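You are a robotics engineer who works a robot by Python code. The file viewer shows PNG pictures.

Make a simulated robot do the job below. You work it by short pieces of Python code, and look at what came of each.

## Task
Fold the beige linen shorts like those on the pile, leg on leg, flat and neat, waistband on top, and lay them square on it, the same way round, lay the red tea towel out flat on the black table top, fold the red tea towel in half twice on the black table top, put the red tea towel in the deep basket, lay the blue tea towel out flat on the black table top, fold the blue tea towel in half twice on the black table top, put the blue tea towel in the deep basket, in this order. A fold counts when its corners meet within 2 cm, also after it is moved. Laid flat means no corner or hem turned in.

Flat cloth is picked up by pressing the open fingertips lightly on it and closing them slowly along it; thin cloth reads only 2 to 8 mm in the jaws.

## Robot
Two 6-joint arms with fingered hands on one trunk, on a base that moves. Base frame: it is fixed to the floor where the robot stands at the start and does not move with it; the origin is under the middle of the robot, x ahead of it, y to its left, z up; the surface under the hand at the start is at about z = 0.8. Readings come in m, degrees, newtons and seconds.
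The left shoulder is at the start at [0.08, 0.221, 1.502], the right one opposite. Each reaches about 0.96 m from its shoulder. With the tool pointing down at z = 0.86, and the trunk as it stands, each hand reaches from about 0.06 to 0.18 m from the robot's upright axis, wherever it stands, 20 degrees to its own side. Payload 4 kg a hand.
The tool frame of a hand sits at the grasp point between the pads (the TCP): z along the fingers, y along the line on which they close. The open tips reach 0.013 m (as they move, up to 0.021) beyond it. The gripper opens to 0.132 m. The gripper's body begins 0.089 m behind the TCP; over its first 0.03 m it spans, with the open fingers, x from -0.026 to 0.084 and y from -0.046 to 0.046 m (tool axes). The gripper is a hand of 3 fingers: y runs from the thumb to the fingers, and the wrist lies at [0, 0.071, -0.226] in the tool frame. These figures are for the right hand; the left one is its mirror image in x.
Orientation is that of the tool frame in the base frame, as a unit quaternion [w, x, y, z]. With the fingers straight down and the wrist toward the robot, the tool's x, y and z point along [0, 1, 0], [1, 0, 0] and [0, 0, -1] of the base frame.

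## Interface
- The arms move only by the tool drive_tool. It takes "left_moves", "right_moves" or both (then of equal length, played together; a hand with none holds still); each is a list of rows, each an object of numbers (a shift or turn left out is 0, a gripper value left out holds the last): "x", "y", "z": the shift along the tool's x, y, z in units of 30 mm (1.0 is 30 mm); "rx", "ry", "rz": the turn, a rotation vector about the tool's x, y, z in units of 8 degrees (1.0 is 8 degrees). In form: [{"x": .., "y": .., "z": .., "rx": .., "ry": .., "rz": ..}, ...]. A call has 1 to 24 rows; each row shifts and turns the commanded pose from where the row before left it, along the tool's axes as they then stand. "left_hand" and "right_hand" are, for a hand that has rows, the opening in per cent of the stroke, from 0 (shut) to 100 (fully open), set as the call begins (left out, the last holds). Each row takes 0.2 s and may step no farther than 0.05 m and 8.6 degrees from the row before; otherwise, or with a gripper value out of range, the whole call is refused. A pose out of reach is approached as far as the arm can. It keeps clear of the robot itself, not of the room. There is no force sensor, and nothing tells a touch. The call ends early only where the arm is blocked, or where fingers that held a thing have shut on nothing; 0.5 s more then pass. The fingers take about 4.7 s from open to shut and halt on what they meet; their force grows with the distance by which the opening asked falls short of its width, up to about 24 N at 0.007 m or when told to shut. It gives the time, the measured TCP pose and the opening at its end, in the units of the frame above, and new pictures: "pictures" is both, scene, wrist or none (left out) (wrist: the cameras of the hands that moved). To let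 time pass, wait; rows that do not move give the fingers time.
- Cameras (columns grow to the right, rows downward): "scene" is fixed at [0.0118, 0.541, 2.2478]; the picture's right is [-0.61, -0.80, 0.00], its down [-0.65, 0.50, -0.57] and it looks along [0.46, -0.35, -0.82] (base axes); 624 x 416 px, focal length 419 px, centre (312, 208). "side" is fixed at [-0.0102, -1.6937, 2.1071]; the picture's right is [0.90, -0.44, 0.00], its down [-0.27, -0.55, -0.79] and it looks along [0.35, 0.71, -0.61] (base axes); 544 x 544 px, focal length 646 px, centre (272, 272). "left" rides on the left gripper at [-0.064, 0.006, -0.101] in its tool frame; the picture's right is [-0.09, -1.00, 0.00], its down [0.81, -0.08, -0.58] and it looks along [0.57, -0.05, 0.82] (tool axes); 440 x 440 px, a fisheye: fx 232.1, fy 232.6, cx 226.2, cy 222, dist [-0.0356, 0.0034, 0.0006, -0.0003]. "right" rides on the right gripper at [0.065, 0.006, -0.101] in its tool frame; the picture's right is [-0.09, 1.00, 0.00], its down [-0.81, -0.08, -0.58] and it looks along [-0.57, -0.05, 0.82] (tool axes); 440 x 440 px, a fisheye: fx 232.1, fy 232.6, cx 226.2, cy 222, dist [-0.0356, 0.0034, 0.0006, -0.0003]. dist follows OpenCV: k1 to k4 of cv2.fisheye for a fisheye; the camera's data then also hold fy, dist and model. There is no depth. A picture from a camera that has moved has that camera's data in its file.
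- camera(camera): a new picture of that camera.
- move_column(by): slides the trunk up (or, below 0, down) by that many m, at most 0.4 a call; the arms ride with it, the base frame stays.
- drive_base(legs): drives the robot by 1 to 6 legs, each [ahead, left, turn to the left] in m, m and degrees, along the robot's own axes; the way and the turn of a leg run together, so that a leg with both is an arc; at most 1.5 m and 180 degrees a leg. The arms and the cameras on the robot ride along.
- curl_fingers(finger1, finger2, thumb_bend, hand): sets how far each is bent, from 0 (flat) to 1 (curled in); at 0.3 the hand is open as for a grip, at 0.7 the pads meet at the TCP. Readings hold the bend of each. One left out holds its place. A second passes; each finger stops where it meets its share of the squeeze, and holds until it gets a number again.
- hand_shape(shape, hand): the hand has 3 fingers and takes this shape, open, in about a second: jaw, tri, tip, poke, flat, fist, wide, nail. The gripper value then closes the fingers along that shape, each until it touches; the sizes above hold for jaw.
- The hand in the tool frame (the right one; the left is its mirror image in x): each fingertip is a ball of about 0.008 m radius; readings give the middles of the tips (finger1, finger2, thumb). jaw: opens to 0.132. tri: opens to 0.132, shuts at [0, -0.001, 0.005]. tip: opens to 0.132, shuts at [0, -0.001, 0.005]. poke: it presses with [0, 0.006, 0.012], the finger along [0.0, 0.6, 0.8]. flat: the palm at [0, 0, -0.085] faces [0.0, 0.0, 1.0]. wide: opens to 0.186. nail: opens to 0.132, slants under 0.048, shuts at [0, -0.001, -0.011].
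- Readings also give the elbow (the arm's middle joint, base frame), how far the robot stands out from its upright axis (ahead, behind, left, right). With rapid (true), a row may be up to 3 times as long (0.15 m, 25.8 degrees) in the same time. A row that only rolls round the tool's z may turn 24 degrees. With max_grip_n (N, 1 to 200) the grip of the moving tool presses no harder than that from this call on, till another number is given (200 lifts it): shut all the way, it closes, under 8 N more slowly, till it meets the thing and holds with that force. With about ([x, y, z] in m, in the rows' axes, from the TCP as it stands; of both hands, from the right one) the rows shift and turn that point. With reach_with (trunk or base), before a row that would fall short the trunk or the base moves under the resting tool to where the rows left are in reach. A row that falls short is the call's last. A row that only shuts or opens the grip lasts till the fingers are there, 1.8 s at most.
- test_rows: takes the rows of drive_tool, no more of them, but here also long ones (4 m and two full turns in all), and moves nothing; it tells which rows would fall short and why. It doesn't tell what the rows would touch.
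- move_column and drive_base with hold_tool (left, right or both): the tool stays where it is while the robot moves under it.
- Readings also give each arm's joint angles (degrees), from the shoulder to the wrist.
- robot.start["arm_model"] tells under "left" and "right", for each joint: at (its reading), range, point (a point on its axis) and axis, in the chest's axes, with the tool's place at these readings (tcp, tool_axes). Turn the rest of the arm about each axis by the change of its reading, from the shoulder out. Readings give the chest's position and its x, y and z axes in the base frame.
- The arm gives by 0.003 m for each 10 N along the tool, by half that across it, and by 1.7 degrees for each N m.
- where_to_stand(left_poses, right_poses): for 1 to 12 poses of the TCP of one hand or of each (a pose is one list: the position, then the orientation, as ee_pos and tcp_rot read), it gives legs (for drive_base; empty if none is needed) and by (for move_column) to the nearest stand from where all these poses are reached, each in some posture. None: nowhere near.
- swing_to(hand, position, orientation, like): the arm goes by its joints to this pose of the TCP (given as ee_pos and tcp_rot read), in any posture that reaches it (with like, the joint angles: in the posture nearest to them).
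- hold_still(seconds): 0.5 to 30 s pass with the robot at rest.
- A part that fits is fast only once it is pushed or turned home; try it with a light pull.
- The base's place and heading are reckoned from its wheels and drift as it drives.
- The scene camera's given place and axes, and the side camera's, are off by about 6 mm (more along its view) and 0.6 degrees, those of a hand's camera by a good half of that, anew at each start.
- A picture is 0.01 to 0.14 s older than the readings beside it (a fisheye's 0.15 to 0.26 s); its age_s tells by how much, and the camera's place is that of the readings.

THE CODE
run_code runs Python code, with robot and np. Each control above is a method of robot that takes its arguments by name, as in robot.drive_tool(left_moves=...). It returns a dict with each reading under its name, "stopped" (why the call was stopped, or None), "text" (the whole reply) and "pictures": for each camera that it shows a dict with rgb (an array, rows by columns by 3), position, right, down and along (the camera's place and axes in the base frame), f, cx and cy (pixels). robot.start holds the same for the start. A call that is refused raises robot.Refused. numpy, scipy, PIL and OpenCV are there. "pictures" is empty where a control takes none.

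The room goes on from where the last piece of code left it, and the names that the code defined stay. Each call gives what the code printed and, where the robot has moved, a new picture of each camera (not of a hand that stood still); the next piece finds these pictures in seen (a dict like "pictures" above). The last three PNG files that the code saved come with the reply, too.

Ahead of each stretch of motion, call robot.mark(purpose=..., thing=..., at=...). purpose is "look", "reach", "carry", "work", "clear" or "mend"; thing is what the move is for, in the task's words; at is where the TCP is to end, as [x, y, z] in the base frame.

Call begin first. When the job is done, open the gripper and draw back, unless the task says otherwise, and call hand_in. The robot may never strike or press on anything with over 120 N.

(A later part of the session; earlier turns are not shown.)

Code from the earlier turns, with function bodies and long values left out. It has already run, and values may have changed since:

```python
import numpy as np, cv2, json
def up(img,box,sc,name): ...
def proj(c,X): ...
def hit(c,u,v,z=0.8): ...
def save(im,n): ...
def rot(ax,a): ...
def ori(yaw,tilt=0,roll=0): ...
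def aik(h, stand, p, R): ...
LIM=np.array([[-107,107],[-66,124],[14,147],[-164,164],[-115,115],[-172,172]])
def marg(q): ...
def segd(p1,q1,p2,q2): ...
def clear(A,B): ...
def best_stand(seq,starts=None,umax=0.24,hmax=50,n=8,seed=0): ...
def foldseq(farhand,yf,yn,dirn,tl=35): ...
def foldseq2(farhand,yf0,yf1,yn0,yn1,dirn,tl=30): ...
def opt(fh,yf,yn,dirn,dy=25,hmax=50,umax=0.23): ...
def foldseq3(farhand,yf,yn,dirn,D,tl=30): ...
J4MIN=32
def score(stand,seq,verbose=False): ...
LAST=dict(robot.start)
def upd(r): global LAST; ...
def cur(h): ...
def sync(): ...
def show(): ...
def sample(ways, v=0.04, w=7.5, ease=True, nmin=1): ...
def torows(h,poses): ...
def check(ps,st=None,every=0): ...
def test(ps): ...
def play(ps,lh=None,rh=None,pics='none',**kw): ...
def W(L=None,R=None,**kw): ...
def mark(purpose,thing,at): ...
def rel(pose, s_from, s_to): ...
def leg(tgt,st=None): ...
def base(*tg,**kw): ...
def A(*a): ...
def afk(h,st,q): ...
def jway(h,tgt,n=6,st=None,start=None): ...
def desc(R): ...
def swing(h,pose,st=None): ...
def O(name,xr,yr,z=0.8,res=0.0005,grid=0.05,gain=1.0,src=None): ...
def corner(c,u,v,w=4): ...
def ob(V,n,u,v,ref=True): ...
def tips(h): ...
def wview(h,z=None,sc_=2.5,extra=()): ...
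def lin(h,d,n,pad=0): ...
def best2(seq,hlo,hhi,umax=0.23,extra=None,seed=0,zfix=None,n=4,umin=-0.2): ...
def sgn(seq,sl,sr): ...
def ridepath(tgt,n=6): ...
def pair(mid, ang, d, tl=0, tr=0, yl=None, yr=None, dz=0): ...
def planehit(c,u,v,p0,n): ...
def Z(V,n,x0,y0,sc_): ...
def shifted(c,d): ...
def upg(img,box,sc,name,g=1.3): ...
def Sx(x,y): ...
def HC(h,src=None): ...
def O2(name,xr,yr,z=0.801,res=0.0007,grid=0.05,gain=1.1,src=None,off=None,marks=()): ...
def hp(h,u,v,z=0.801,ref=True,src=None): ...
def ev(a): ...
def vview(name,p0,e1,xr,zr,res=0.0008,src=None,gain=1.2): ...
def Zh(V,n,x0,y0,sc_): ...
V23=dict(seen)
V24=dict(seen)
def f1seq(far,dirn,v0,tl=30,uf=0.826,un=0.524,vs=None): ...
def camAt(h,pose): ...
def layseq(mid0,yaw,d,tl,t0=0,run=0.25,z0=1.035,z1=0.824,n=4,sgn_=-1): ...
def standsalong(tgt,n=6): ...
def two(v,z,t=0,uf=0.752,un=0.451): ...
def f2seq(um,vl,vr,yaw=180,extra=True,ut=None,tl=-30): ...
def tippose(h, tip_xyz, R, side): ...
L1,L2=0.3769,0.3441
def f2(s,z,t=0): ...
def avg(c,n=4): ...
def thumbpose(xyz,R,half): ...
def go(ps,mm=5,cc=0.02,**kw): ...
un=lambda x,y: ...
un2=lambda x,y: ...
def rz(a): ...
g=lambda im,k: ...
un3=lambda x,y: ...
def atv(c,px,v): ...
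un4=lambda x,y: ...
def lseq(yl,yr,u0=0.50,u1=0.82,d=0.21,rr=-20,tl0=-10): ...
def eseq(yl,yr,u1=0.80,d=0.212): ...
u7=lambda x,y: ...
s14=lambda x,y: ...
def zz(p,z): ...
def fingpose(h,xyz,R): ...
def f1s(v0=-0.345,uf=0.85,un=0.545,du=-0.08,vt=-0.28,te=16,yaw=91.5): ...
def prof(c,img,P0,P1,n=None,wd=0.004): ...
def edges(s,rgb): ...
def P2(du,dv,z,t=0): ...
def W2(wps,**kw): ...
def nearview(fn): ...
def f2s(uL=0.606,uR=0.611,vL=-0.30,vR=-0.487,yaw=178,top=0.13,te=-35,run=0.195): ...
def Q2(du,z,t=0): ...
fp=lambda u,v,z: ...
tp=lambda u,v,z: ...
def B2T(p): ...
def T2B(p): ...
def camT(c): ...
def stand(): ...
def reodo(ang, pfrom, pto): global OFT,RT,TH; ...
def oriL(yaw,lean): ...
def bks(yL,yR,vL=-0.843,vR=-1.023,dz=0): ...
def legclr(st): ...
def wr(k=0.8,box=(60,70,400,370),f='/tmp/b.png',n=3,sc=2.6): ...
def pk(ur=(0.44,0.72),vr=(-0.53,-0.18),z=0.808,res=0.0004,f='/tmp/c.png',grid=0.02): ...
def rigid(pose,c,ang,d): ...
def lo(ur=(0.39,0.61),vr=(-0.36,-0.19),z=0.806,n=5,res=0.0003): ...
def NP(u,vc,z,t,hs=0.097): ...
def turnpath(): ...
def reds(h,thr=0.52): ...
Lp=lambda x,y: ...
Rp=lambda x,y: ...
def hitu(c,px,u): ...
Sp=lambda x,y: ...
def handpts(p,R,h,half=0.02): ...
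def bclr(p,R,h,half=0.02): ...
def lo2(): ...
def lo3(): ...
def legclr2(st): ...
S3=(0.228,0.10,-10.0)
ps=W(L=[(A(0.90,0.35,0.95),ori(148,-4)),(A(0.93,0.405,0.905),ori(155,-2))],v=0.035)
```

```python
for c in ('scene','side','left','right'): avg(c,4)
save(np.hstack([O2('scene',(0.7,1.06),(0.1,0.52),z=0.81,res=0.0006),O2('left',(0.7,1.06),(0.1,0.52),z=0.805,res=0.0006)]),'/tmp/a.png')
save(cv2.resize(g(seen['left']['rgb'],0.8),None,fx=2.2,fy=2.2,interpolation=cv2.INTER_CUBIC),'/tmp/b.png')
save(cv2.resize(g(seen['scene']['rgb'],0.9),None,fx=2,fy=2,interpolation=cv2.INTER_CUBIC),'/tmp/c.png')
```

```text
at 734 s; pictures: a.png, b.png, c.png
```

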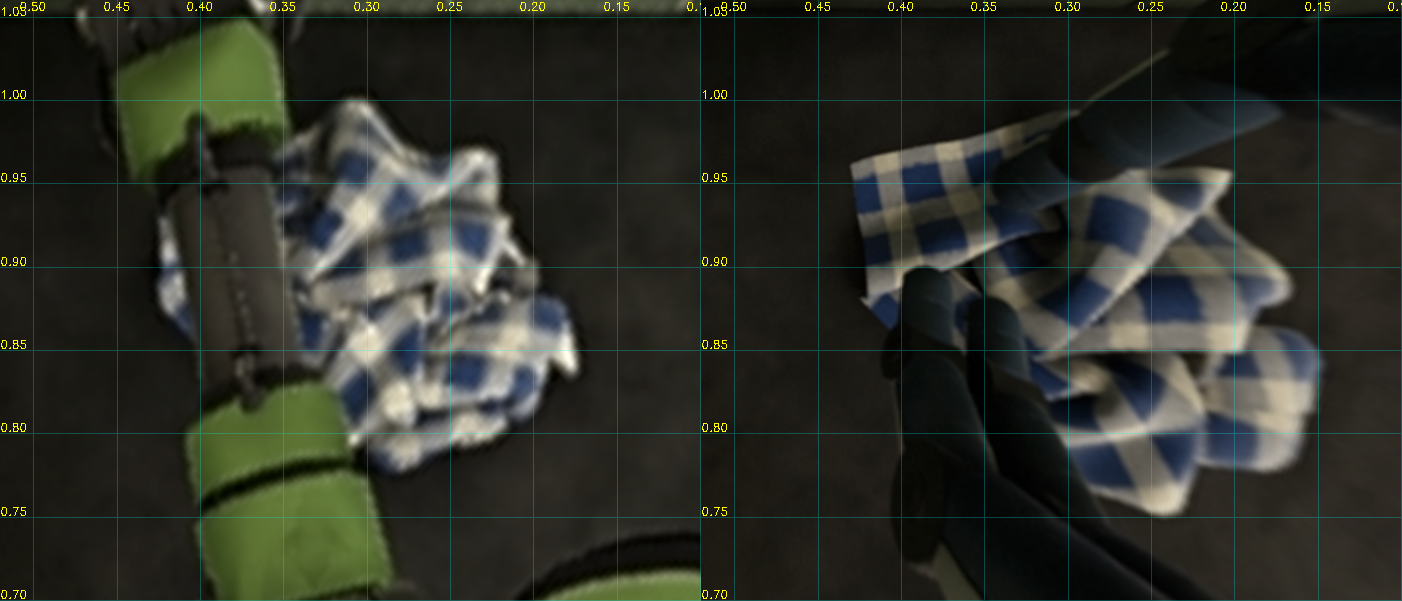

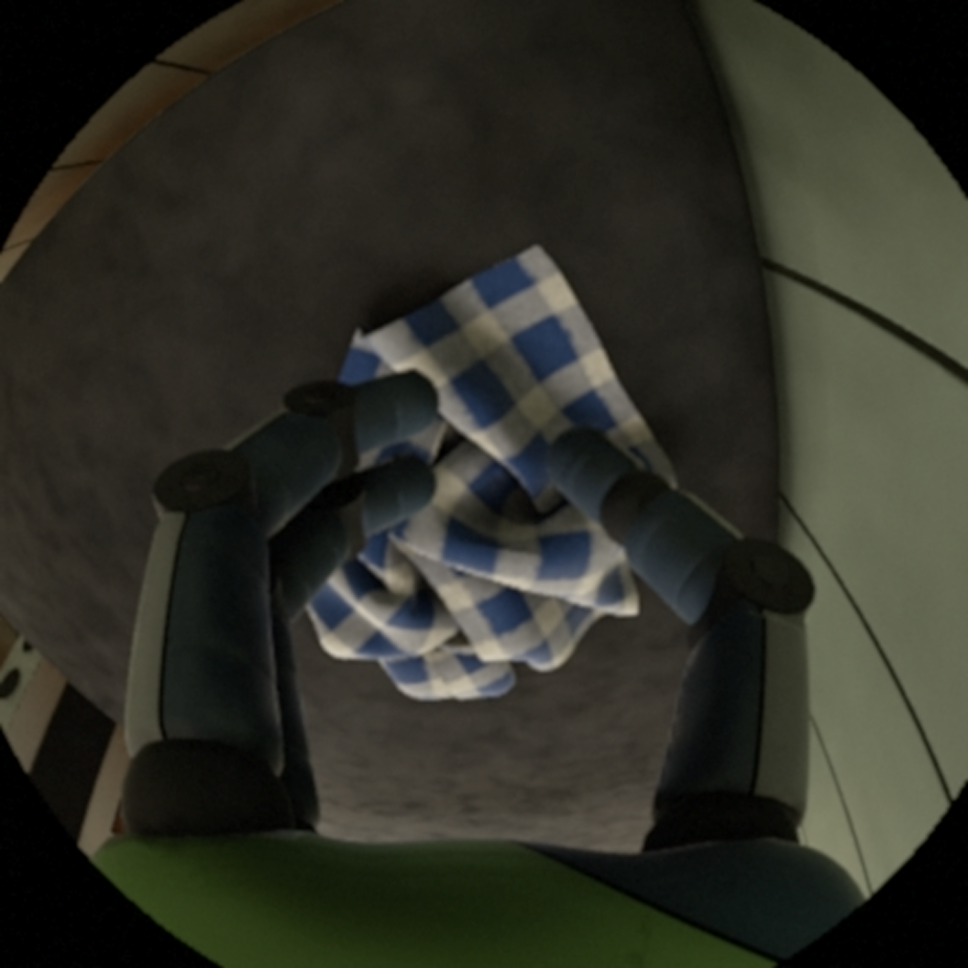

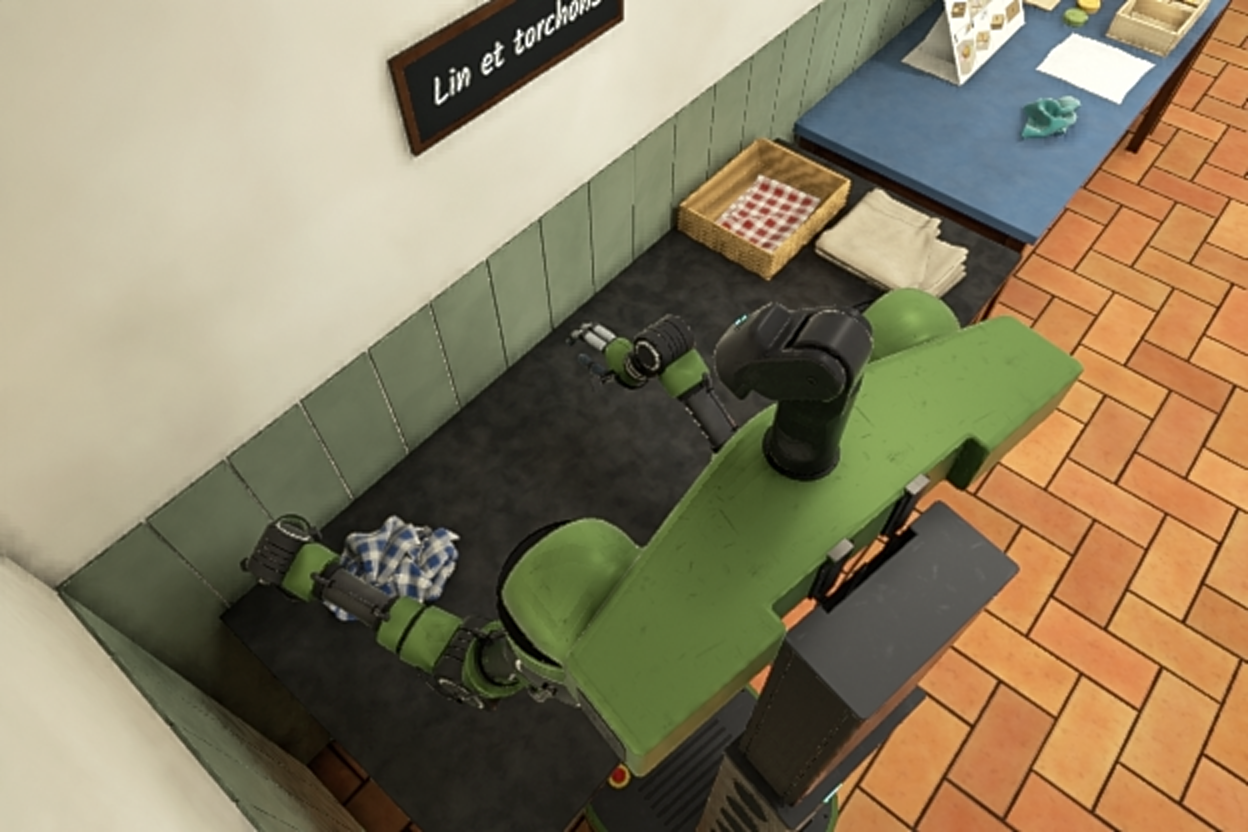

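```python
import os,glob
def findims(o,path,depth=0,out=None):
    if isinstance(o,dict):
        if 'rgb' in o: out.append(path)
        elif depth<3:
            for k,v in o.items(): findims(v,path+'['+repr(k)+']',depth+1,out)
    elif isinstance(o,(list,tuple)) and depth<2 and len(o)<50:
        for i,v in enumerate(o): findims(v,path+'[%d]'%i,depth+1,out)
out=[]
for k,v in list(globals().items()):
    if k.startswith('__'): continue
    findims(v,k,0,out)
    if isinstance(v,np.ndarray) and v.ndim==3 and v.shape[2]==3 and v.shape[0]>100: out.append(k+str(v.shape))
print(out)
print(glob.glob('/tmp/*.png'))
save(O2('left',(0.86,1.0),(0.30,0.45),z=0.803,res=0.0002,grid=0.02,gain=1.5),'/tmp/a.png')
```

```text
["seen['scene']", "seen['right']", "seen['left']", "seen['side']", "P['scene']", "P['right']", "P['left']", "P['side']", 'sd', 'sc', 'rc', 'lc', "LAST['pictures']['scene']", "LAST['pictures']['right']", "LAST['pictures']['left']", "LAST['pictures']['side']", "PICS['scene']", "PICS['right']", "PICS['left']", "REF['scene']", "REF['right']", "REF['left']", "REF['side']", "V1['scene']", "V1['right']", "V1['left']", "V1['side']", 'a(672, 786, 3)', "V2['scene']", "V2['right']", "V2['left']", "V2['side']", "V3['scene']", "V3['right']", "V3['left']", "V3['side']", "V4['scene']", "V4['right']", "V4['left']", "V4['side']", "V5['scene']", "V5['right']", "V5['left']", "V5['side']", "V6['scene']", "V6['right']", "V6['left']", "V6['side']", "V7['scene']", "V7['right']", "V7['left']", "V7['side']", "V8['scene']", "V8['right']", "V8['left']", "V8['side']", "V9['scene']", "V9['right']", "V9['left']", "V9['side']", "V10['scene']", "V10['right']", "V10['left']", "V10['side']", 'sdT', "V11['scene']", "V11['right']", "V11['left']", "V11['side']", "V12['scene']", "V12['right']", "V12['left']",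 "V12['side']", "V13['scene']", "V13['right']", "V13['left']", "V13['side']", 'c1', 'c2', "V14['scene']", "V14['right']", "V14['left']", "V14['side']", "V15['scene']", "V15['right']", "V15['left']", "V15['side']", "V16['scene']", "V16['right']", "V16['left']", "V16['side']", 'scT', 'd(525, 600, 3)', "V17['scene']", "V17['right']", "V17['left']", "V17['side']", "V18['scene']", "V18['right']", "V18['left']", "V18['side']", "V19['scene']", "V19['right']", "V19['left']", "V19['side']", "V20['scene']", "V20['right']", "V20['left']", "V20['side']", "V21['scene']", "V21['right']", "V21['left']", "V21['side']", "V22['left']", "V23['scene']", "V23['right']", "V23['left']", "V23['side']", "V24['scene']", "V24['right']", "V24['left']", "V24['side']", 'im(440, 880, 3)', 'cs', 'cr', 'cl', 'cr0', 'cl0', "HANG['scene']", "HANG['right']", "HANG['left']", "HANG['side']", "PRE['scene']", "PRE['right']", "PRE['left']", "PRE['side']", 'cd', 'C1', 'cc', 'cr1', 'r1(440, 440, 3)', 'cr2', 'cr3', 'cr4', 'cs0', 'cc0', 'cr5', 'cr6', 'i0(840, 720, 3)', 'i1(840, 720, 3)', 'i2(840, 720, 3)', 'i3(840, 720, 3)', 'Lprev', 'Rprev', 'L_a', 'ia(765, 648, 3)', 'ib(765, 648, 3)']
['/tmp/a.png', '/tmp/c.png', '/tmp/b.png']
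at 734 s; pictures: a.png
```

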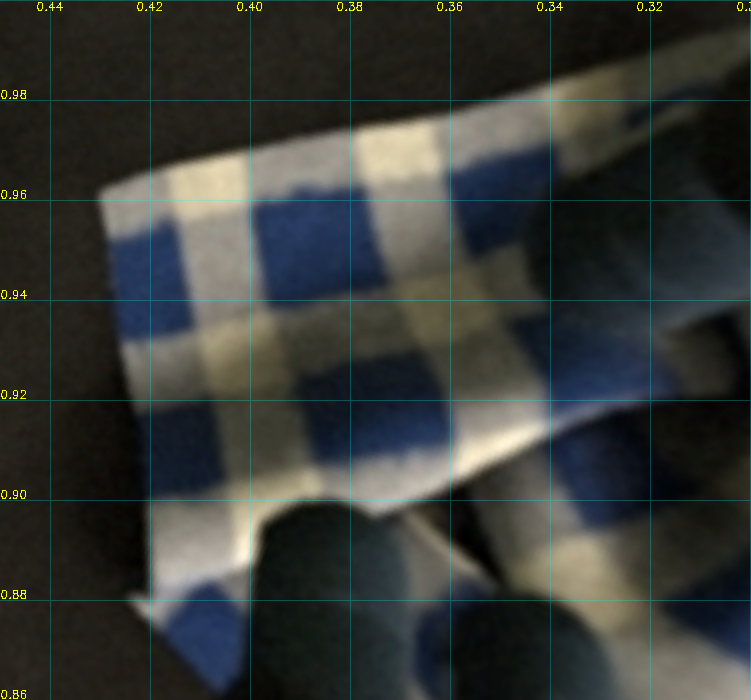

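```python
names=['V%d'%i for i in range(12,25) if i!=22]+['HANG','PRE']
rows=[]
for n_ in names:
    V=globals()[n_]
    t=np.hstack([cv2.resize(V['scene']['rgb'],(330,220)),cv2.resize(V['left']['rgb'],(220,220)),cv2.resize(V['right']['rgb'],(220,220))]).copy()
    cv2.putText(t,n_,(5,20),cv2.FONT_HERSHEY_SIMPLEX,0.7,(255,255,0),2); rows.append(t)
save(np.hstack([np.vstack(rows[:7]),np.vstack(rows[7:14])]),'/tmp/a.png')
```

```text
at 734 s; pictures: a.png
```

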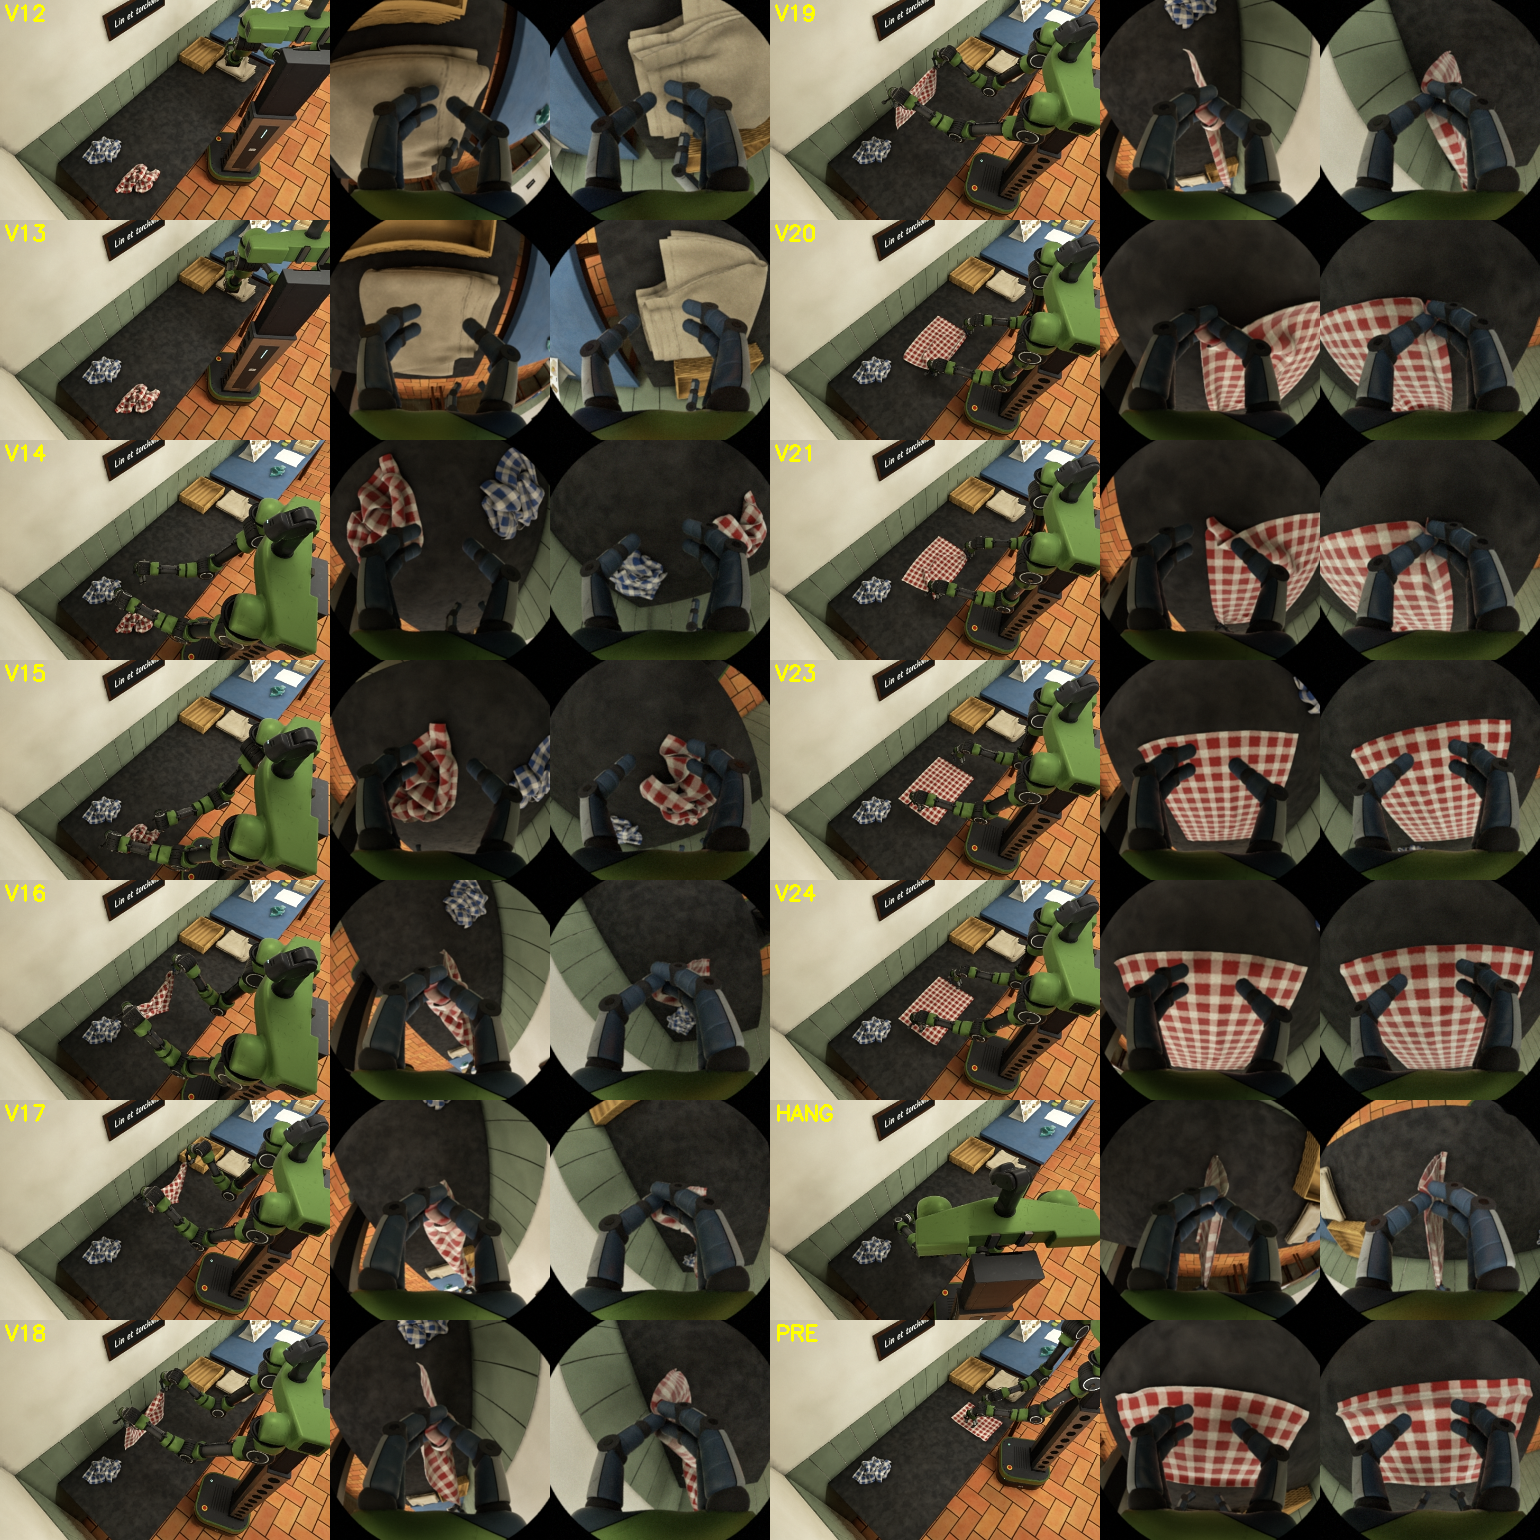

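```python
im=np.hstack([g(V23['left']['rgb'],0.8)[100:400,40:420],g(V23['right']['rgb'],0.8)[100:400,40:420]])
save(cv2.resize(im,None,fx=2.2,fy=2.2,interpolation=cv2.INTER_CUBIC),'/tmp/a.png')
im=np.hstack([g(V24['left']['rgb'],0.8)[100:400,20:440],g(V24['right']['rgb'],0.8)[100:400,20:440]])
save(cv2.resize(im,None,fx=2.0,fy=2.0,interpolation=cv2.INTER_CUBIC),'/tmp/b.png')
```

```text
at 734 s; pictures: a.png, b.png
```

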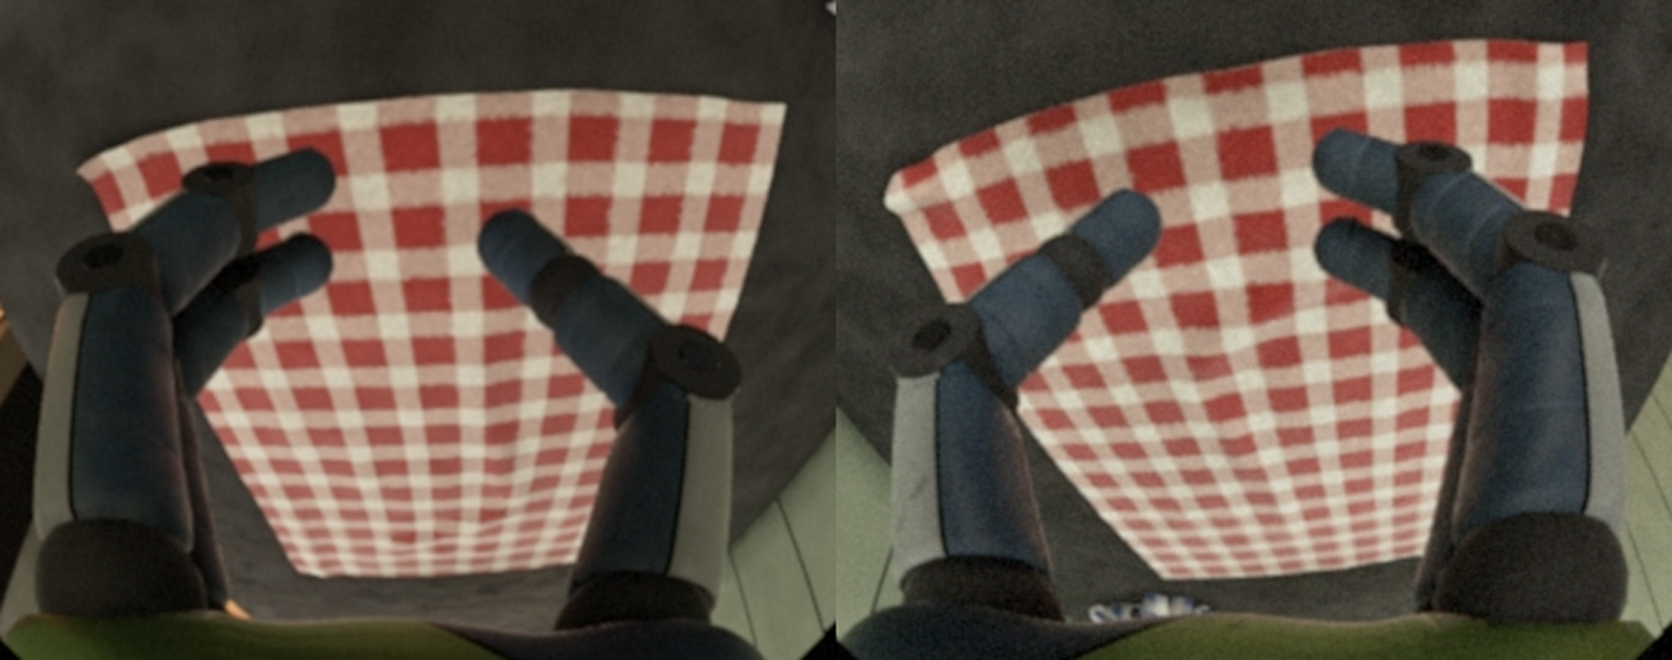

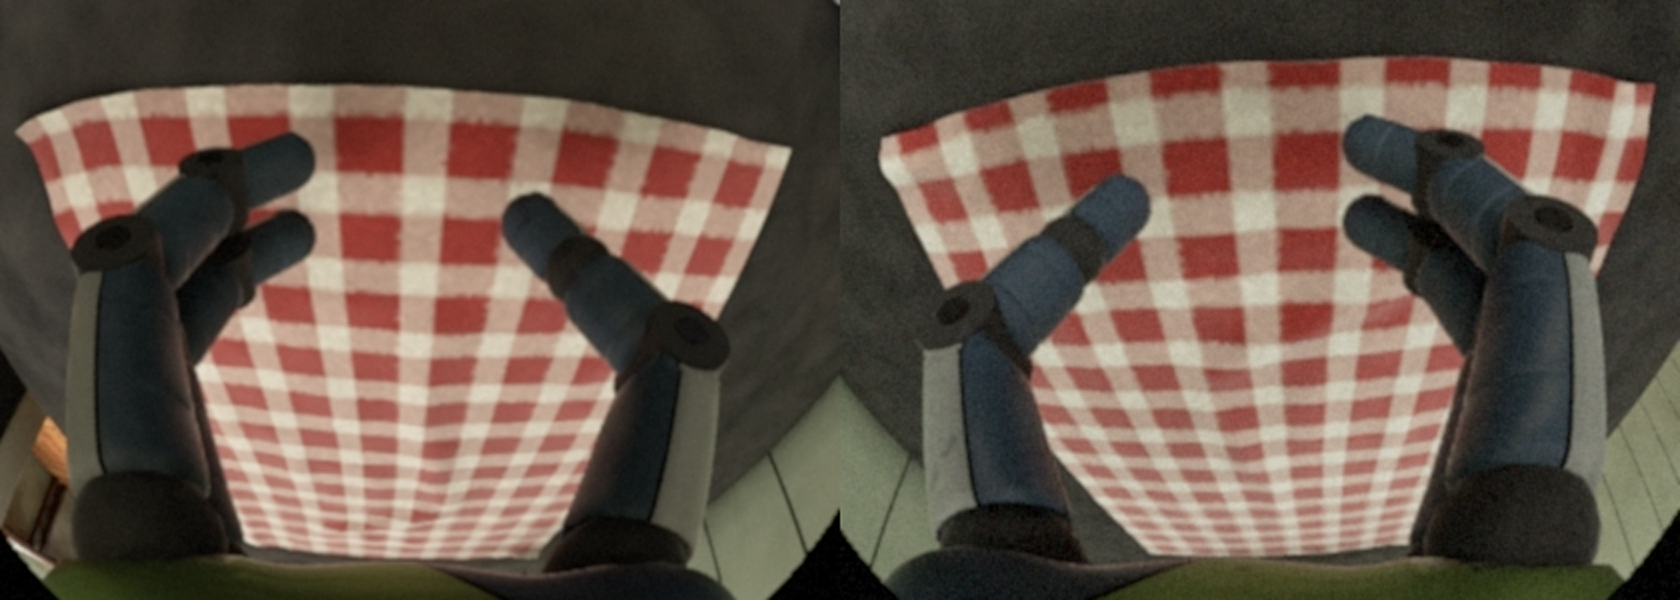

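```python
def zm(img,box,sc,k=0.8):
    x0,y0,x1,y1=box
    return cv2.resize(g(img,k)[y0:y1,x0:x1],None,fx=sc,fy=sc,interpolation=cv2.INTER_LANCZOS4)
a1=zm(V24['left']['rgb'],(170,130,420,280),3.6); a2=zm(V24['right']['rgb'],(110,120,360,270),3.6)
save(np.vstack([a1,a2]),'/tmp/a.png')
b=avg('left',12)
save(zm(b['rgb'],(150,100,320,320),5,0.7),'/tmp/b.png')
```

```text
at 734 s; pictures: a.png, b.png
```

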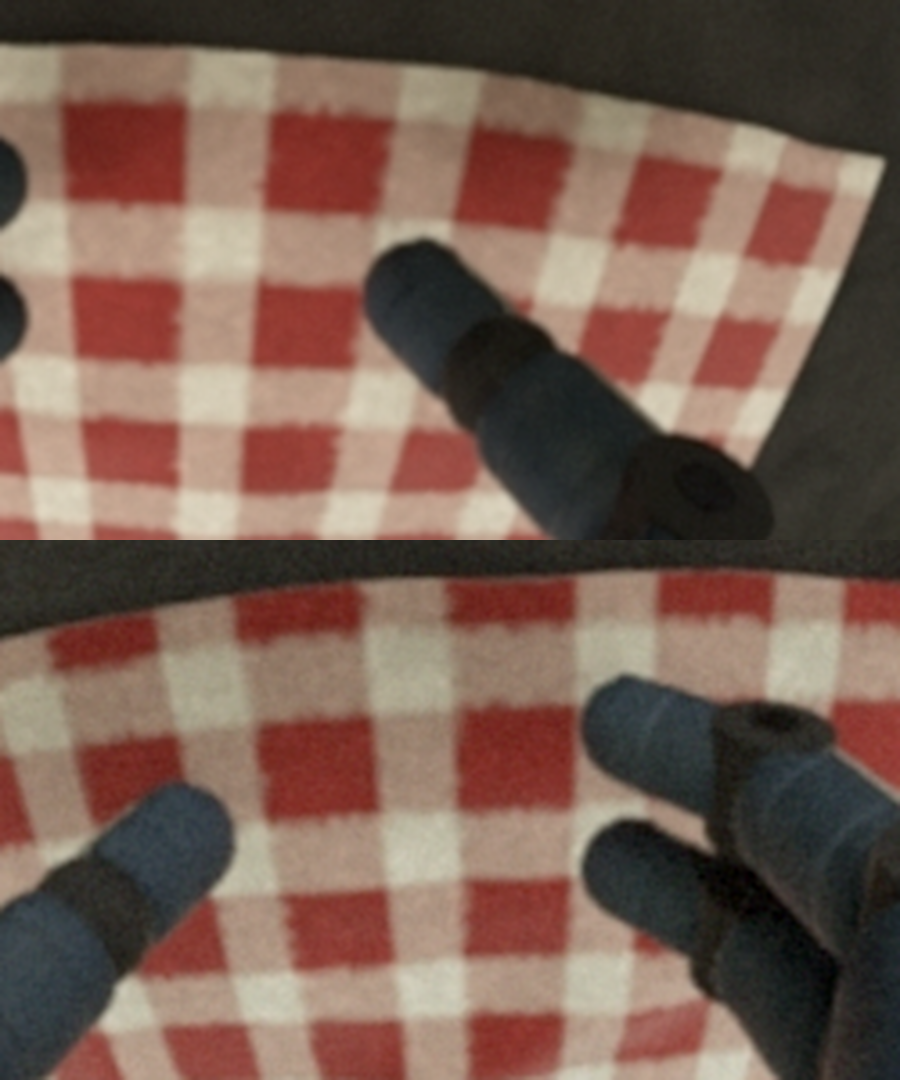

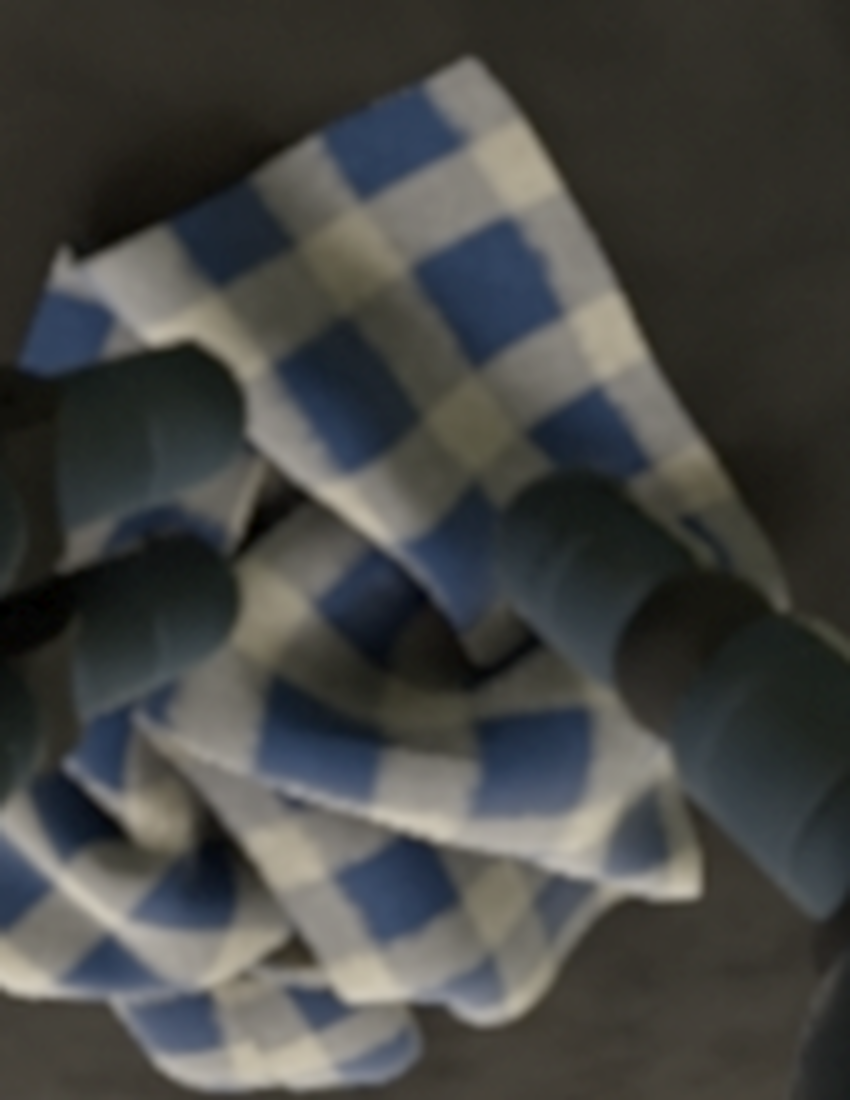

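```python
ims=[]
for h in('left','right'):
    c=HC(h,V24); p=hit(c,226,190,0.801); print(h,p.round(3))
    ims.append(O2(h,(p[0]-0.12,p[0]+0.12),(p[1]-0.1,p[1]+0.1),z=0.8015,res=0.00025,grid=0.02,gain=1.3,src=V24))
save(np.hstack(ims),'/tmp/a.png')
```

```text
left [0.584 0.104 0.801]
right [ 0.626 -0.306  0.801]
at 734 s; pictures: a.png
```

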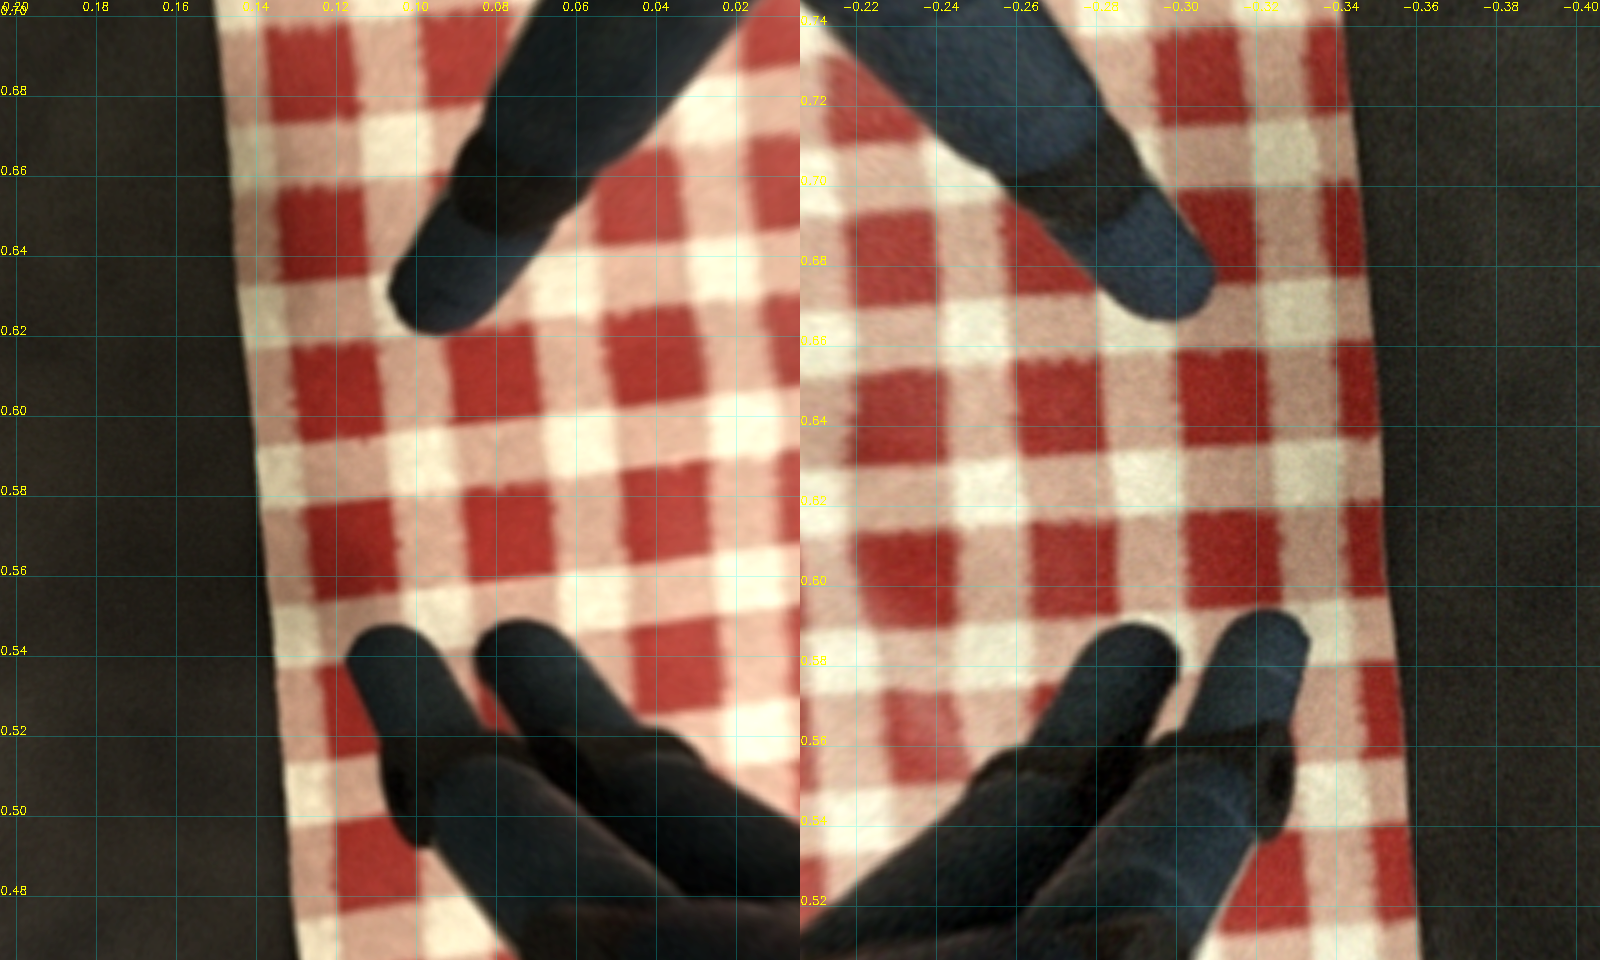

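```python
from scipy.ndimage import map_coordinates
def lineprof(c,p0,p1,z,ch,wid=0.004,n=None):
    p0=np.array(p0);p1=np.array(p1);L_=np.linalg.norm(p1-p0);n=n or int(L_/0.0002)
    d=(p1-p0)/L_; nn=np.array([-d[1],d[0]]); s=np.linspace(0,L_,n); acc=0
    for o in np.linspace(-wid,wid,9):
        X=np.c_[p0+np.outer(s,d)+o*nn,np.full(n,z)]; px=proj(c,X)
        acc=acc+map_coordinates(c['rgb'][...,ch].astype(float),[px[:,1],px[:,0]],order=3)
    return s,acc/9
def gedges(s,y):
    from scipy.ndimage import gaussian_filter1d
    from scipy.signal import find_peaks
    d=gaussian_filter1d(y,3,order=1); pk_,_=find_peaks(np.abs(d),height=np.abs(d).max()*0.3,distance=30)
    e=[]
    for i in pk_:
        w_=np.abs(d[max(0,i-8):i+9])**2; e.append((s[max(0,i-8):i+9]*w_).sum()/w_.sum())
    e=np.array(e)*1000
    return [('%s%.1f'%('L' if d[pk_[i]]>0 else 'D',e[i+1]-e[i])) for i in range(len(e)-1)]
cb=HC('left')
print('blue along A',gedges(*lineprof(cb,(0.941,0.432),(0.956,0.345),0.803,0)))
print('blue along A2',gedges(*lineprof(cb,(0.956,0.435),(0.9765,0.33),0.803,2,wid=0.002)))
print('blue along B',gedges(*lineprof(cb,(0.975,0.390),(0.90,0.373),0.803,0)))
print('blue along B2',gedges(*lineprof(cb,(0.97,0.423),(0.885,0.411),0.803,0,wid=0.002)))
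cl_=HC('left',V24); cr_=HC('right',V24)
print('red long',gedges(*lineprof(cl_,(0.563,0.145),(0.581,0.0),0.8015,1)))
print('red long',gedges(*lineprof(cl_,(0.603,0.148),(0.621,0.0),0.8015,1)))
print('red long',gedges(*lineprof(cr_,(0.650,-0.358),(0.641,-0.21),0.8015,1)))
print('red long',gedges(*lineprof(cr_,(0.610,-0.360),(0.601,-0.21),0.8015,1)))
print('red short',gedges(*lineprof(cl_,(0.55,0.115),(0.70,0.127),0.8015,1)))
print('red short',gedges(*lineprof(cr_,(0.50,-0.354),(0.745,-0.336),0.8015,1,wid=0.002)))
```

```text
blue along A ['L14.8', 'D24.2', 'L16.1']
blue along A2 ['L68.1']
blue along B ['L10.3', 'D21.8', 'L33.3']
blue along B2 ['L11.0', 'D21.5', 'L13.9', 'D18.3']
red long ['L11.0', 'D21.8', 'L17.6', 'D22.0', 'L17.5', 'D21.7', 'L17.6']
red long ['L11.1', 'D21.7', 'L17.4', 'D22.1', 'L16.9', 'D24.6', 'L16.4']
red long ['L17.7', 'D22.3', 'L19.2', 'D21.8', 'L17.6', 'D23.1']
red long ['L9.6', 'L17.0', 'D23.2', 'L17.5', 'D21.5', 'L18.6', 'D24.9']
red short ['D24.1', 'L15.7', 'D24.1', 'L15.9', 'D23.4', 'L16.1', 'D23.8']
red short ['L14.7', 'D24.6', 'L16.3', 'D24.7', 'L15.7', 'D24.4', 'L15.9', 'D24.4', 'L15.7', 'D24.0', 'L16.7', 'D23.5']
at 734 s; pictures: none, as the robot has not moved
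```

```python
print(L1,L2,LIM,J4MIN)
PB=A(0.941,0.400,0.813)
for yw in (130,145,160):
  for tl in (0,-5):
    seq=[(None,(PB+A(0,0,0.09),ori(yw,tl))),(None,(PB,ori(yw,tl)))]
    e=lambda st:max(0,0.04-legclr2(st))*800+(50 if aik('right',st,*seq[1][1])[0][5]>0 else 0)
    st,sc_=best2(seq,-10,60,0.235,extra=e,zfix=1.442,n=2); print(yw,tl,st,sc_,round(legclr2(st),3)); score(st,seq,True)
```

```text
0.3769 0.3441 [[-107  107]
 [ -66  124]
 [  14  147]
 [-164  164]
 [-115  115]
 [-172  172]] 32
130 0 (0.235, 0.791, 23.0, 1.442) 26.9 0.04
{'right': [41.0, 23.0, 76.0, -22.0, -65.0, -145.0]} clr 1.000
{'right': [41.0, 24.0, 59.0, -26.0, -51.0, -138.0]} clr 1.000
130 -5 (0.235, 0.791, 22.2, 1.442) 29.7 0.04
{'right': [39.0, 20.0, 79.0, -26.0, -62.0, -142.0]} clr 1.000
{'right': [39.0, 21.0, 62.0, -31.0, -48.0, -133.0]} clr 1.000
145 0 (0.197, 0.78, 18.7, 1.442) 14.2 0.04
{'right': [35.0, 29.0, 67.0, -14.0, -58.0, -158.0]} clr 1.000
{'right': [35.0, 32.0, 46.0, -18.0, -41.0, -151.0]} clr 1.000
145 -5 (0.205, 0.252, 60.0, 1.442) 35.0 0.04
{'right': [31.0, 17.0, 83.0, -40.0, -80.0, -116.0]} clr 1.000
{'right': [31.0, 18.0, 67.0, -43.0, -68.0, -105.0]} clr 1.000
160 0 (0.217, 0.245, 60.0, 1.442) 40.0 0.04
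{'right': [33.0, 15.0, 87.0, -29.0, -75.0, -132.0]} clr 1.000
{'right': [33.0, 15.0, 72.0, -32.0, -62.0, -124.0]} clr 1.000
160 -5 (0.222, 0.242, 60.0, 1.442) 42.2 0.04
{'right': [30.0, 12.0, 90.0, -34.0, -73.0, -129.0]} clr 1.000
{'right': [30.0, 13.0, 74.0, -38.0, -61.0, -119.0]} clr 1.000
at 734 s; pictures: none, as the robot has not moved
```

```python
for st in [(0.225,0.20,30,1.442),(0.225,0.22,30,1.442),(0.225,0.21,35,1.442),(0.215,0.225,35,1.442),(0.22,0.20,40,1.442),(0.23,0.22,25,1.442)]:
    for yw,tl in ((145,-6),):
        seq=[(None,(PB+A(0,0,0.09),ori(yw,tl))),(None,(PB,ori(yw,tl)))]
        print(st,round(legclr2(st),3),end=' '); print(round(score(st,seq[1:],True),1))
print({k:LAST[k] for k in LAST if k not in('pictures','text')})
```

```text
(0.225, 0.2, 30, 1.442) 0.028 {'right': [-11.0, 49.0, 6.0, -52.0, -62.0, -78.0]} clr 1.000
-25.6
(0.225, 0.22, 30, 1.442) 0.014 {'right': [-10.0, 48.0, 12.0, -52.0, -61.0, -79.0]} clr 1.000
-20.2
(0.225, 0.21, 35, 1.442) 0.031 {'right': [-5.0, 41.0, 28.0, -50.0, -65.0, -84.0]} clr 1.000
-4.2
(0.215, 0.225, 35, 1.442) 0.03 {'right': [-4.0, 40.0, 29.0, -50.0, -64.0, -86.0]} clr 1.000
-2.6
(0.22, 0.2, 40, 1.442) 0.052 {'right': [-0.0, 37.0, 35.0, -49.0, -67.0, -87.0]} clr 1.000
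3.0
(0.23, 0.22, 25, 1.442) 0.003 {'right': [-16.0, 49.0, 5.0, -52.0, -62.0, -79.0]} clr 1.000
-27.1
{'stopped': None, 'time_s': 733.6, 'left_ee_pos': [0.9521, 0.5437, 0.9055], 'left_tcp_rot': [0.01, -0.588, 0.808, -0.017], 'left_grip_width': 0.0256, 'left_shape': 'jaw', 'left_bend': [0.62, 0.62, 0.63], 'left_fingertips': [[-0.0121, 0.021, 0.0047], [0.0125, 0.0209, 0.0049], [-0.0005, -0.0222, 0.0041]], 'left_joint angles': [23.6, 22.3, 0.0, 77.5, 27.2, -66.8, 138.2], 'left_elbow': [0.552, 0.448, 1.11], 'right_ee_pos': [0.9105, -0.0386, 1.0698], 'right_tcp_rot': [0.357, 0.565, 0.606, 0.432], 'right_grip_width': 0.0298, 'right_shape': 'jaw', 'right_bend': [0.61, 0.61, 0.61], 'right_fingertips': [[0.0122, 0.0234, 0.005], [-0.0123, 0.0231, 0.0051], [-0.0005, -0.0243, 0.0039]], 'right_joint angles': [-1.2, 2.5, 0.0, 119.8, 6.5, -94.6, -5.0], 'right_elbow': [0.417, -0.057, 1.069], 'trunk travel left (down, up)': [-0.695, 0.145], 'robot x, y, heading': [0.2943, 0.1737, -3.2], 'stands out': [0.7, 0.29, 0.5, 0.29], 'chest position': [0.2984, 0.1701, 1.4422], 'chest axes': [[0.9986, -0.0532, -0.0024], [0.0532, 0.9986, -0.0006], [0.0024, 0.0005, 1.0]], 'arm_model': {'left': {'at': [-0.04, 37.12, 0.0, 67.46, -0.06, -115.76, 0.0], 'range': [[-107.0, 107.0], [-66.0, 124.0], [0.0, 0.0], [2.0, 147.0], [-164.0, 164.0], [-115.0, 115.0], [-172.0, 172.0]], 'point': [[0.0736, 0.2201, 0.1041], [0.074, 0.2201, 0.0005], [0.1423, 0.2201, -0.0889], [0.3317, 0.2201, -0.2745], [0.4472, 0.22, -0.2832], [0.672, 0.2198, -0.2238], [0.6588, 0.2199, -0.2925]], 'axis': [[-0.004, -0.0005, 1.0], [-0.0007, -1.0, -0.0005], [0.0, 0.0, 0.0], [-0.0007, -1.0, -0.0005], [-0.9668, 0.0008, -0.2557], [-0.0005, -1.0, -0.0014], [0.1899, -0.0015, 0.9818]], 'slides': [False, False, False, False, False, False, False], 'tcp':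 [0.7198, 0.2201, -0.4553], 'tool_axes': [[0.0005, 1.0, 0.0014], [0.8741, -0.0011, 0.4857], [0.4857, 0.001, -0.8741]]}, 'right': {'at': [-12.53, 66.45, 0.0, 9.53, 8.81, -114.92, 13.41], 'range': [[-107.0, 107.0], [-66.0, 124.0], [0.0, 0.0], [2.0, 147.0], [-164.0, 164.0], [-115.0, 115.0], [-172.0, 172.0]], 'point': [[0.0736, -0.2216, 0.1039], [0.074, -0.2215, 0.0003], [0.1749, -0.1991, -0.0442], [0.4248, -0.1436, -0.1133], [0.5198, -0.1225, -0.1763], [0.7402, -0.0736, -0.2317], [0.6956, -0.0735, -0.2856]], 'axis': [[0.004, 0.0005, -1.0], [0.2169, -0.9762, 0.0004], [0.0, 0.0, 0.0], [0.2169, -0.9762, 0.0004], [0.948, 0.2106, -0.2385], [0.1787, -0.9726, -0.1484], [-0.6382, 0.0002, -0.7699]], 'slides': [False, False, False, False, False, False, False], 'tcp': [0.6709, -0.0735, -0.4578], 'tool_axes': [[-0.0001, 1.0, 0.0004], [1.0, 0.0001, 0.006], [0.006, 0.0004, -1.0]]}}, "left joints allow a turn about the tool's z of": [320.0, -20.0], "right joints allow a turn about the tool's z of": [180.0, -160.0], 'cut short': 'leg 1', 'left hand out of reach, approached as far as the arm can': 'row 5 (row 5: the arm is stretched; short by 0.007 m and 0.0 degrees)'}
at 734 s; pictures: none, as the robot has not moved
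```

```python
S1=(0.22,0.213,44,1.442); st0=stand()
print(round(legclr2(S1),3)); score(S1,[(None,(PB,ori(145,-3)))],True)
Lp=rel((A(0.585,0.47,1.13),ori(8,55)),S1,st0); Rp=rel((A(0.885,0.375,0.945),ori(145,-8)),S1,st0)
print(Lp[0].round(3),desc(Lp[1]),Rp[0].round(3),desc(Rp[1]))
ps=W(L=[(A(0.87,0.37,0.98),ori(110,0)),(A(0.78,0.22,1.04),oriL(40,22)),(A(0.71,0.08,1.10),ori(-20,42)),Lp],
     R=[(A(0.81,-0.22,1.05),ori(5,50,5)),(A(0.79,-0.27,1.01),oriL(35,25)),(A(0.77,-0.30,0.975),oriL(65,12)),Rp],v=0.045,w=8)
check(ps,every=3)
```

```text
0.051
{'right': [7.0, 31.0, 47.0, -44.0, -69.0, -95.0]} clr 1.000
[ 0.652 -0.029  1.13 ] (-46.4, 55.0, 0.0) [ 0.749 -0.328  0.945] (90.6, -8.0, 0.0)
0 {'left': [24.0, 22.0, 78.0, 28.0, -70.0, 135.0], 'right': [-0.0, 3.0, 119.0, 7.0, -96.0, -7.0]} 0.302
3 {'left': [25.0, 22.0, 85.0, 36.0, -89.0, 119.0], 'right': [5.0, 10.0, 114.0, 9.0, -108.0, -16.0]} 0.302
6 {'left': [23.0, 21.0, 93.0, 41.0, -106.0, 106.0], 'right': [8.0, 15.0, 109.0, 6.0, -117.0, -26.0]} 0.302
9 {'left': [18.0, 17.0, 103.0, 41.0, -116.0, 91.0], 'right': [7.0, 18.0, 105.0, -5.0, -120.0, -37.0]} 0.302
12 {'left': [9.0, 13.0, 112.0, 38.0, -124.0, 78.0], 'right': [5.0, 20.0, 101.0, -17.0, -121.0, -48.0]} 0.302
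15 {'left': [0.0, 10.0, 120.0, 33.0, -131.0, 63.0], 'right': [3.0, 21.0, 97.0, -27.0, -119.0, -59.0]} 0.302
18 {'left': [-11.0, 8.0, 127.0, 21.0, -136.0, 46.0], 'right': [4.0, 21.0, 95.0, -32.0, -114.0, -72.0]} 0.256
21 {'left': [-23.0, 8.0, 131.0, 6.0, -138.0, 27.0], 'right': [4.0, 20.0, 93.0, -36.0, -108.0, -83.0]} 0.214
24 {'left': [-34.0, 7.0, 135.0, -1.0, -133.0, 12.0], 'right': [3.0, 19.0, 90.0, -42.0, -99.0, -99.0]} 0.143
27 {'left': [-40.0, 5.0, 136.0, -1.0, -126.0, 3.0], 'right': [3.0, 17.0, 89.0, -46.0, -91.0, -111.0]} 0.075
rows 28 margin (-22.9, 'left', 21, [-23.0, 8.0, 131.0, 6.0, -138.0, 27.0]) clear (0.075, 27) jump 7 minj4 78
at 734 s; pictures: none, as the robot has not moved
```

```python
def oriA(az,yr,lean): return rot('z',az)@oriL(yr,lean)
Lp=rel((A(0.64,0.50,1.08),ori(10,72)),S1,st0)
print(Lp[0].round(3),desc(Lp[1]))
ps=W(L=[(A(0.90,0.37,0.98),oriA(5,110,18)),(A(0.84,0.22,1.03),oriA(-12,70,42)),(A(0.77,0.08,1.06),oriA(-30,32,60)),Lp],
     R=[(A(0.81,-0.22,1.04),oriA(-5,22,55)),(A(0.79,-0.27,1.01),oriA(-12,52,36)),(A(0.77,-0.30,0.975),oriA(-20,85,16)),Rp],v=0.045,w=8)
check(ps,every=3)
ridepath(S1[:3],2)
```

```text
[ 0.708 -0.056  1.08 ] (-44.4, 72.0, 0.0)
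0 {'left': [24.0, 21.0, 79.0, 28.0, -68.0, 135.0], 'right': [-1.0, 3.0, 119.0, 5.0, -95.0, -7.0]} 0.302
3 {'left': [24.0, 17.0, 91.0, 36.0, -79.0, 115.0], 'right': [-1.0, 6.0, 116.0, -5.0, -101.0, -17.0]} 0.302
6 {'left': [23.0, 13.0, 101.0, 42.0, -88.0, 97.0], 'right': [-0.0, 8.0, 113.0, -15.0, -104.0, -28.0]} 0.302
9 {'left': [18.0, 8.0, 110.0, 44.0, -94.0, 80.0], 'right': [0.0, 11.0, 110.0, -22.0, -107.0, -40.0]} 0.302
12 {'left': [11.0, 4.0, 116.0, 42.0, -98.0, 65.0], 'right': [0.0, 13.0, 106.0, -30.0, -107.0, -51.0]} 0.302
15 {'left': [2.0, -0.0, 122.0, 36.0, -100.0, 48.0], 'right': [1.0, 15.0, 102.0, -35.0, -107.0, -64.0]} 0.289
18 {'left': [-7.0, -3.0, 126.0, 28.0, -100.0, 32.0], 'right': [2.0, 16.0, 98.0, -39.0, -105.0, -78.0]} 0.243
21 {'left': [-19.0, -5.0, 128.0, 17.0, -97.0, 18.0], 'right': [2.0, 17.0, 94.0, -43.0, -100.0, -91.0]} 0.188
24 {'left': [-33.0, -5.0, 127.0, 3.0, -92.0, 7.0], 'right': [3.0, 18.0, 90.0, -45.0, -94.0, -106.0]} 0.105
26 {'left': [-37.0, -4.0, 126.0, -2.0, -90.0, 3.0], 'right': [3.0, 17.0, 89.0, -46.0, -91.0, -111.0]} 0.074
rows 27 margin (7.5, 'right', 12, [0.0, 13.0, 106.0, -30.0, -107.0, -51.0]) clear (0.074, 26) jump 7 minj4 79
[0.23, 0.12, -10.4, 1.44] [[0.93, 0.405, 0.905], [0.816, -0.168, 1.07]]
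[0.24, 0.17, 16.8, 1.44] [[0.728, 0.741, 0.905], [0.888, 0.18, 1.07]]
[0.22, 0.21, 44.0, 1.44] [[0.394, 0.948, 0.905], [0.794, 0.522, 1.07]]
at 734 s; pictures: none, as the robot has not moved
```

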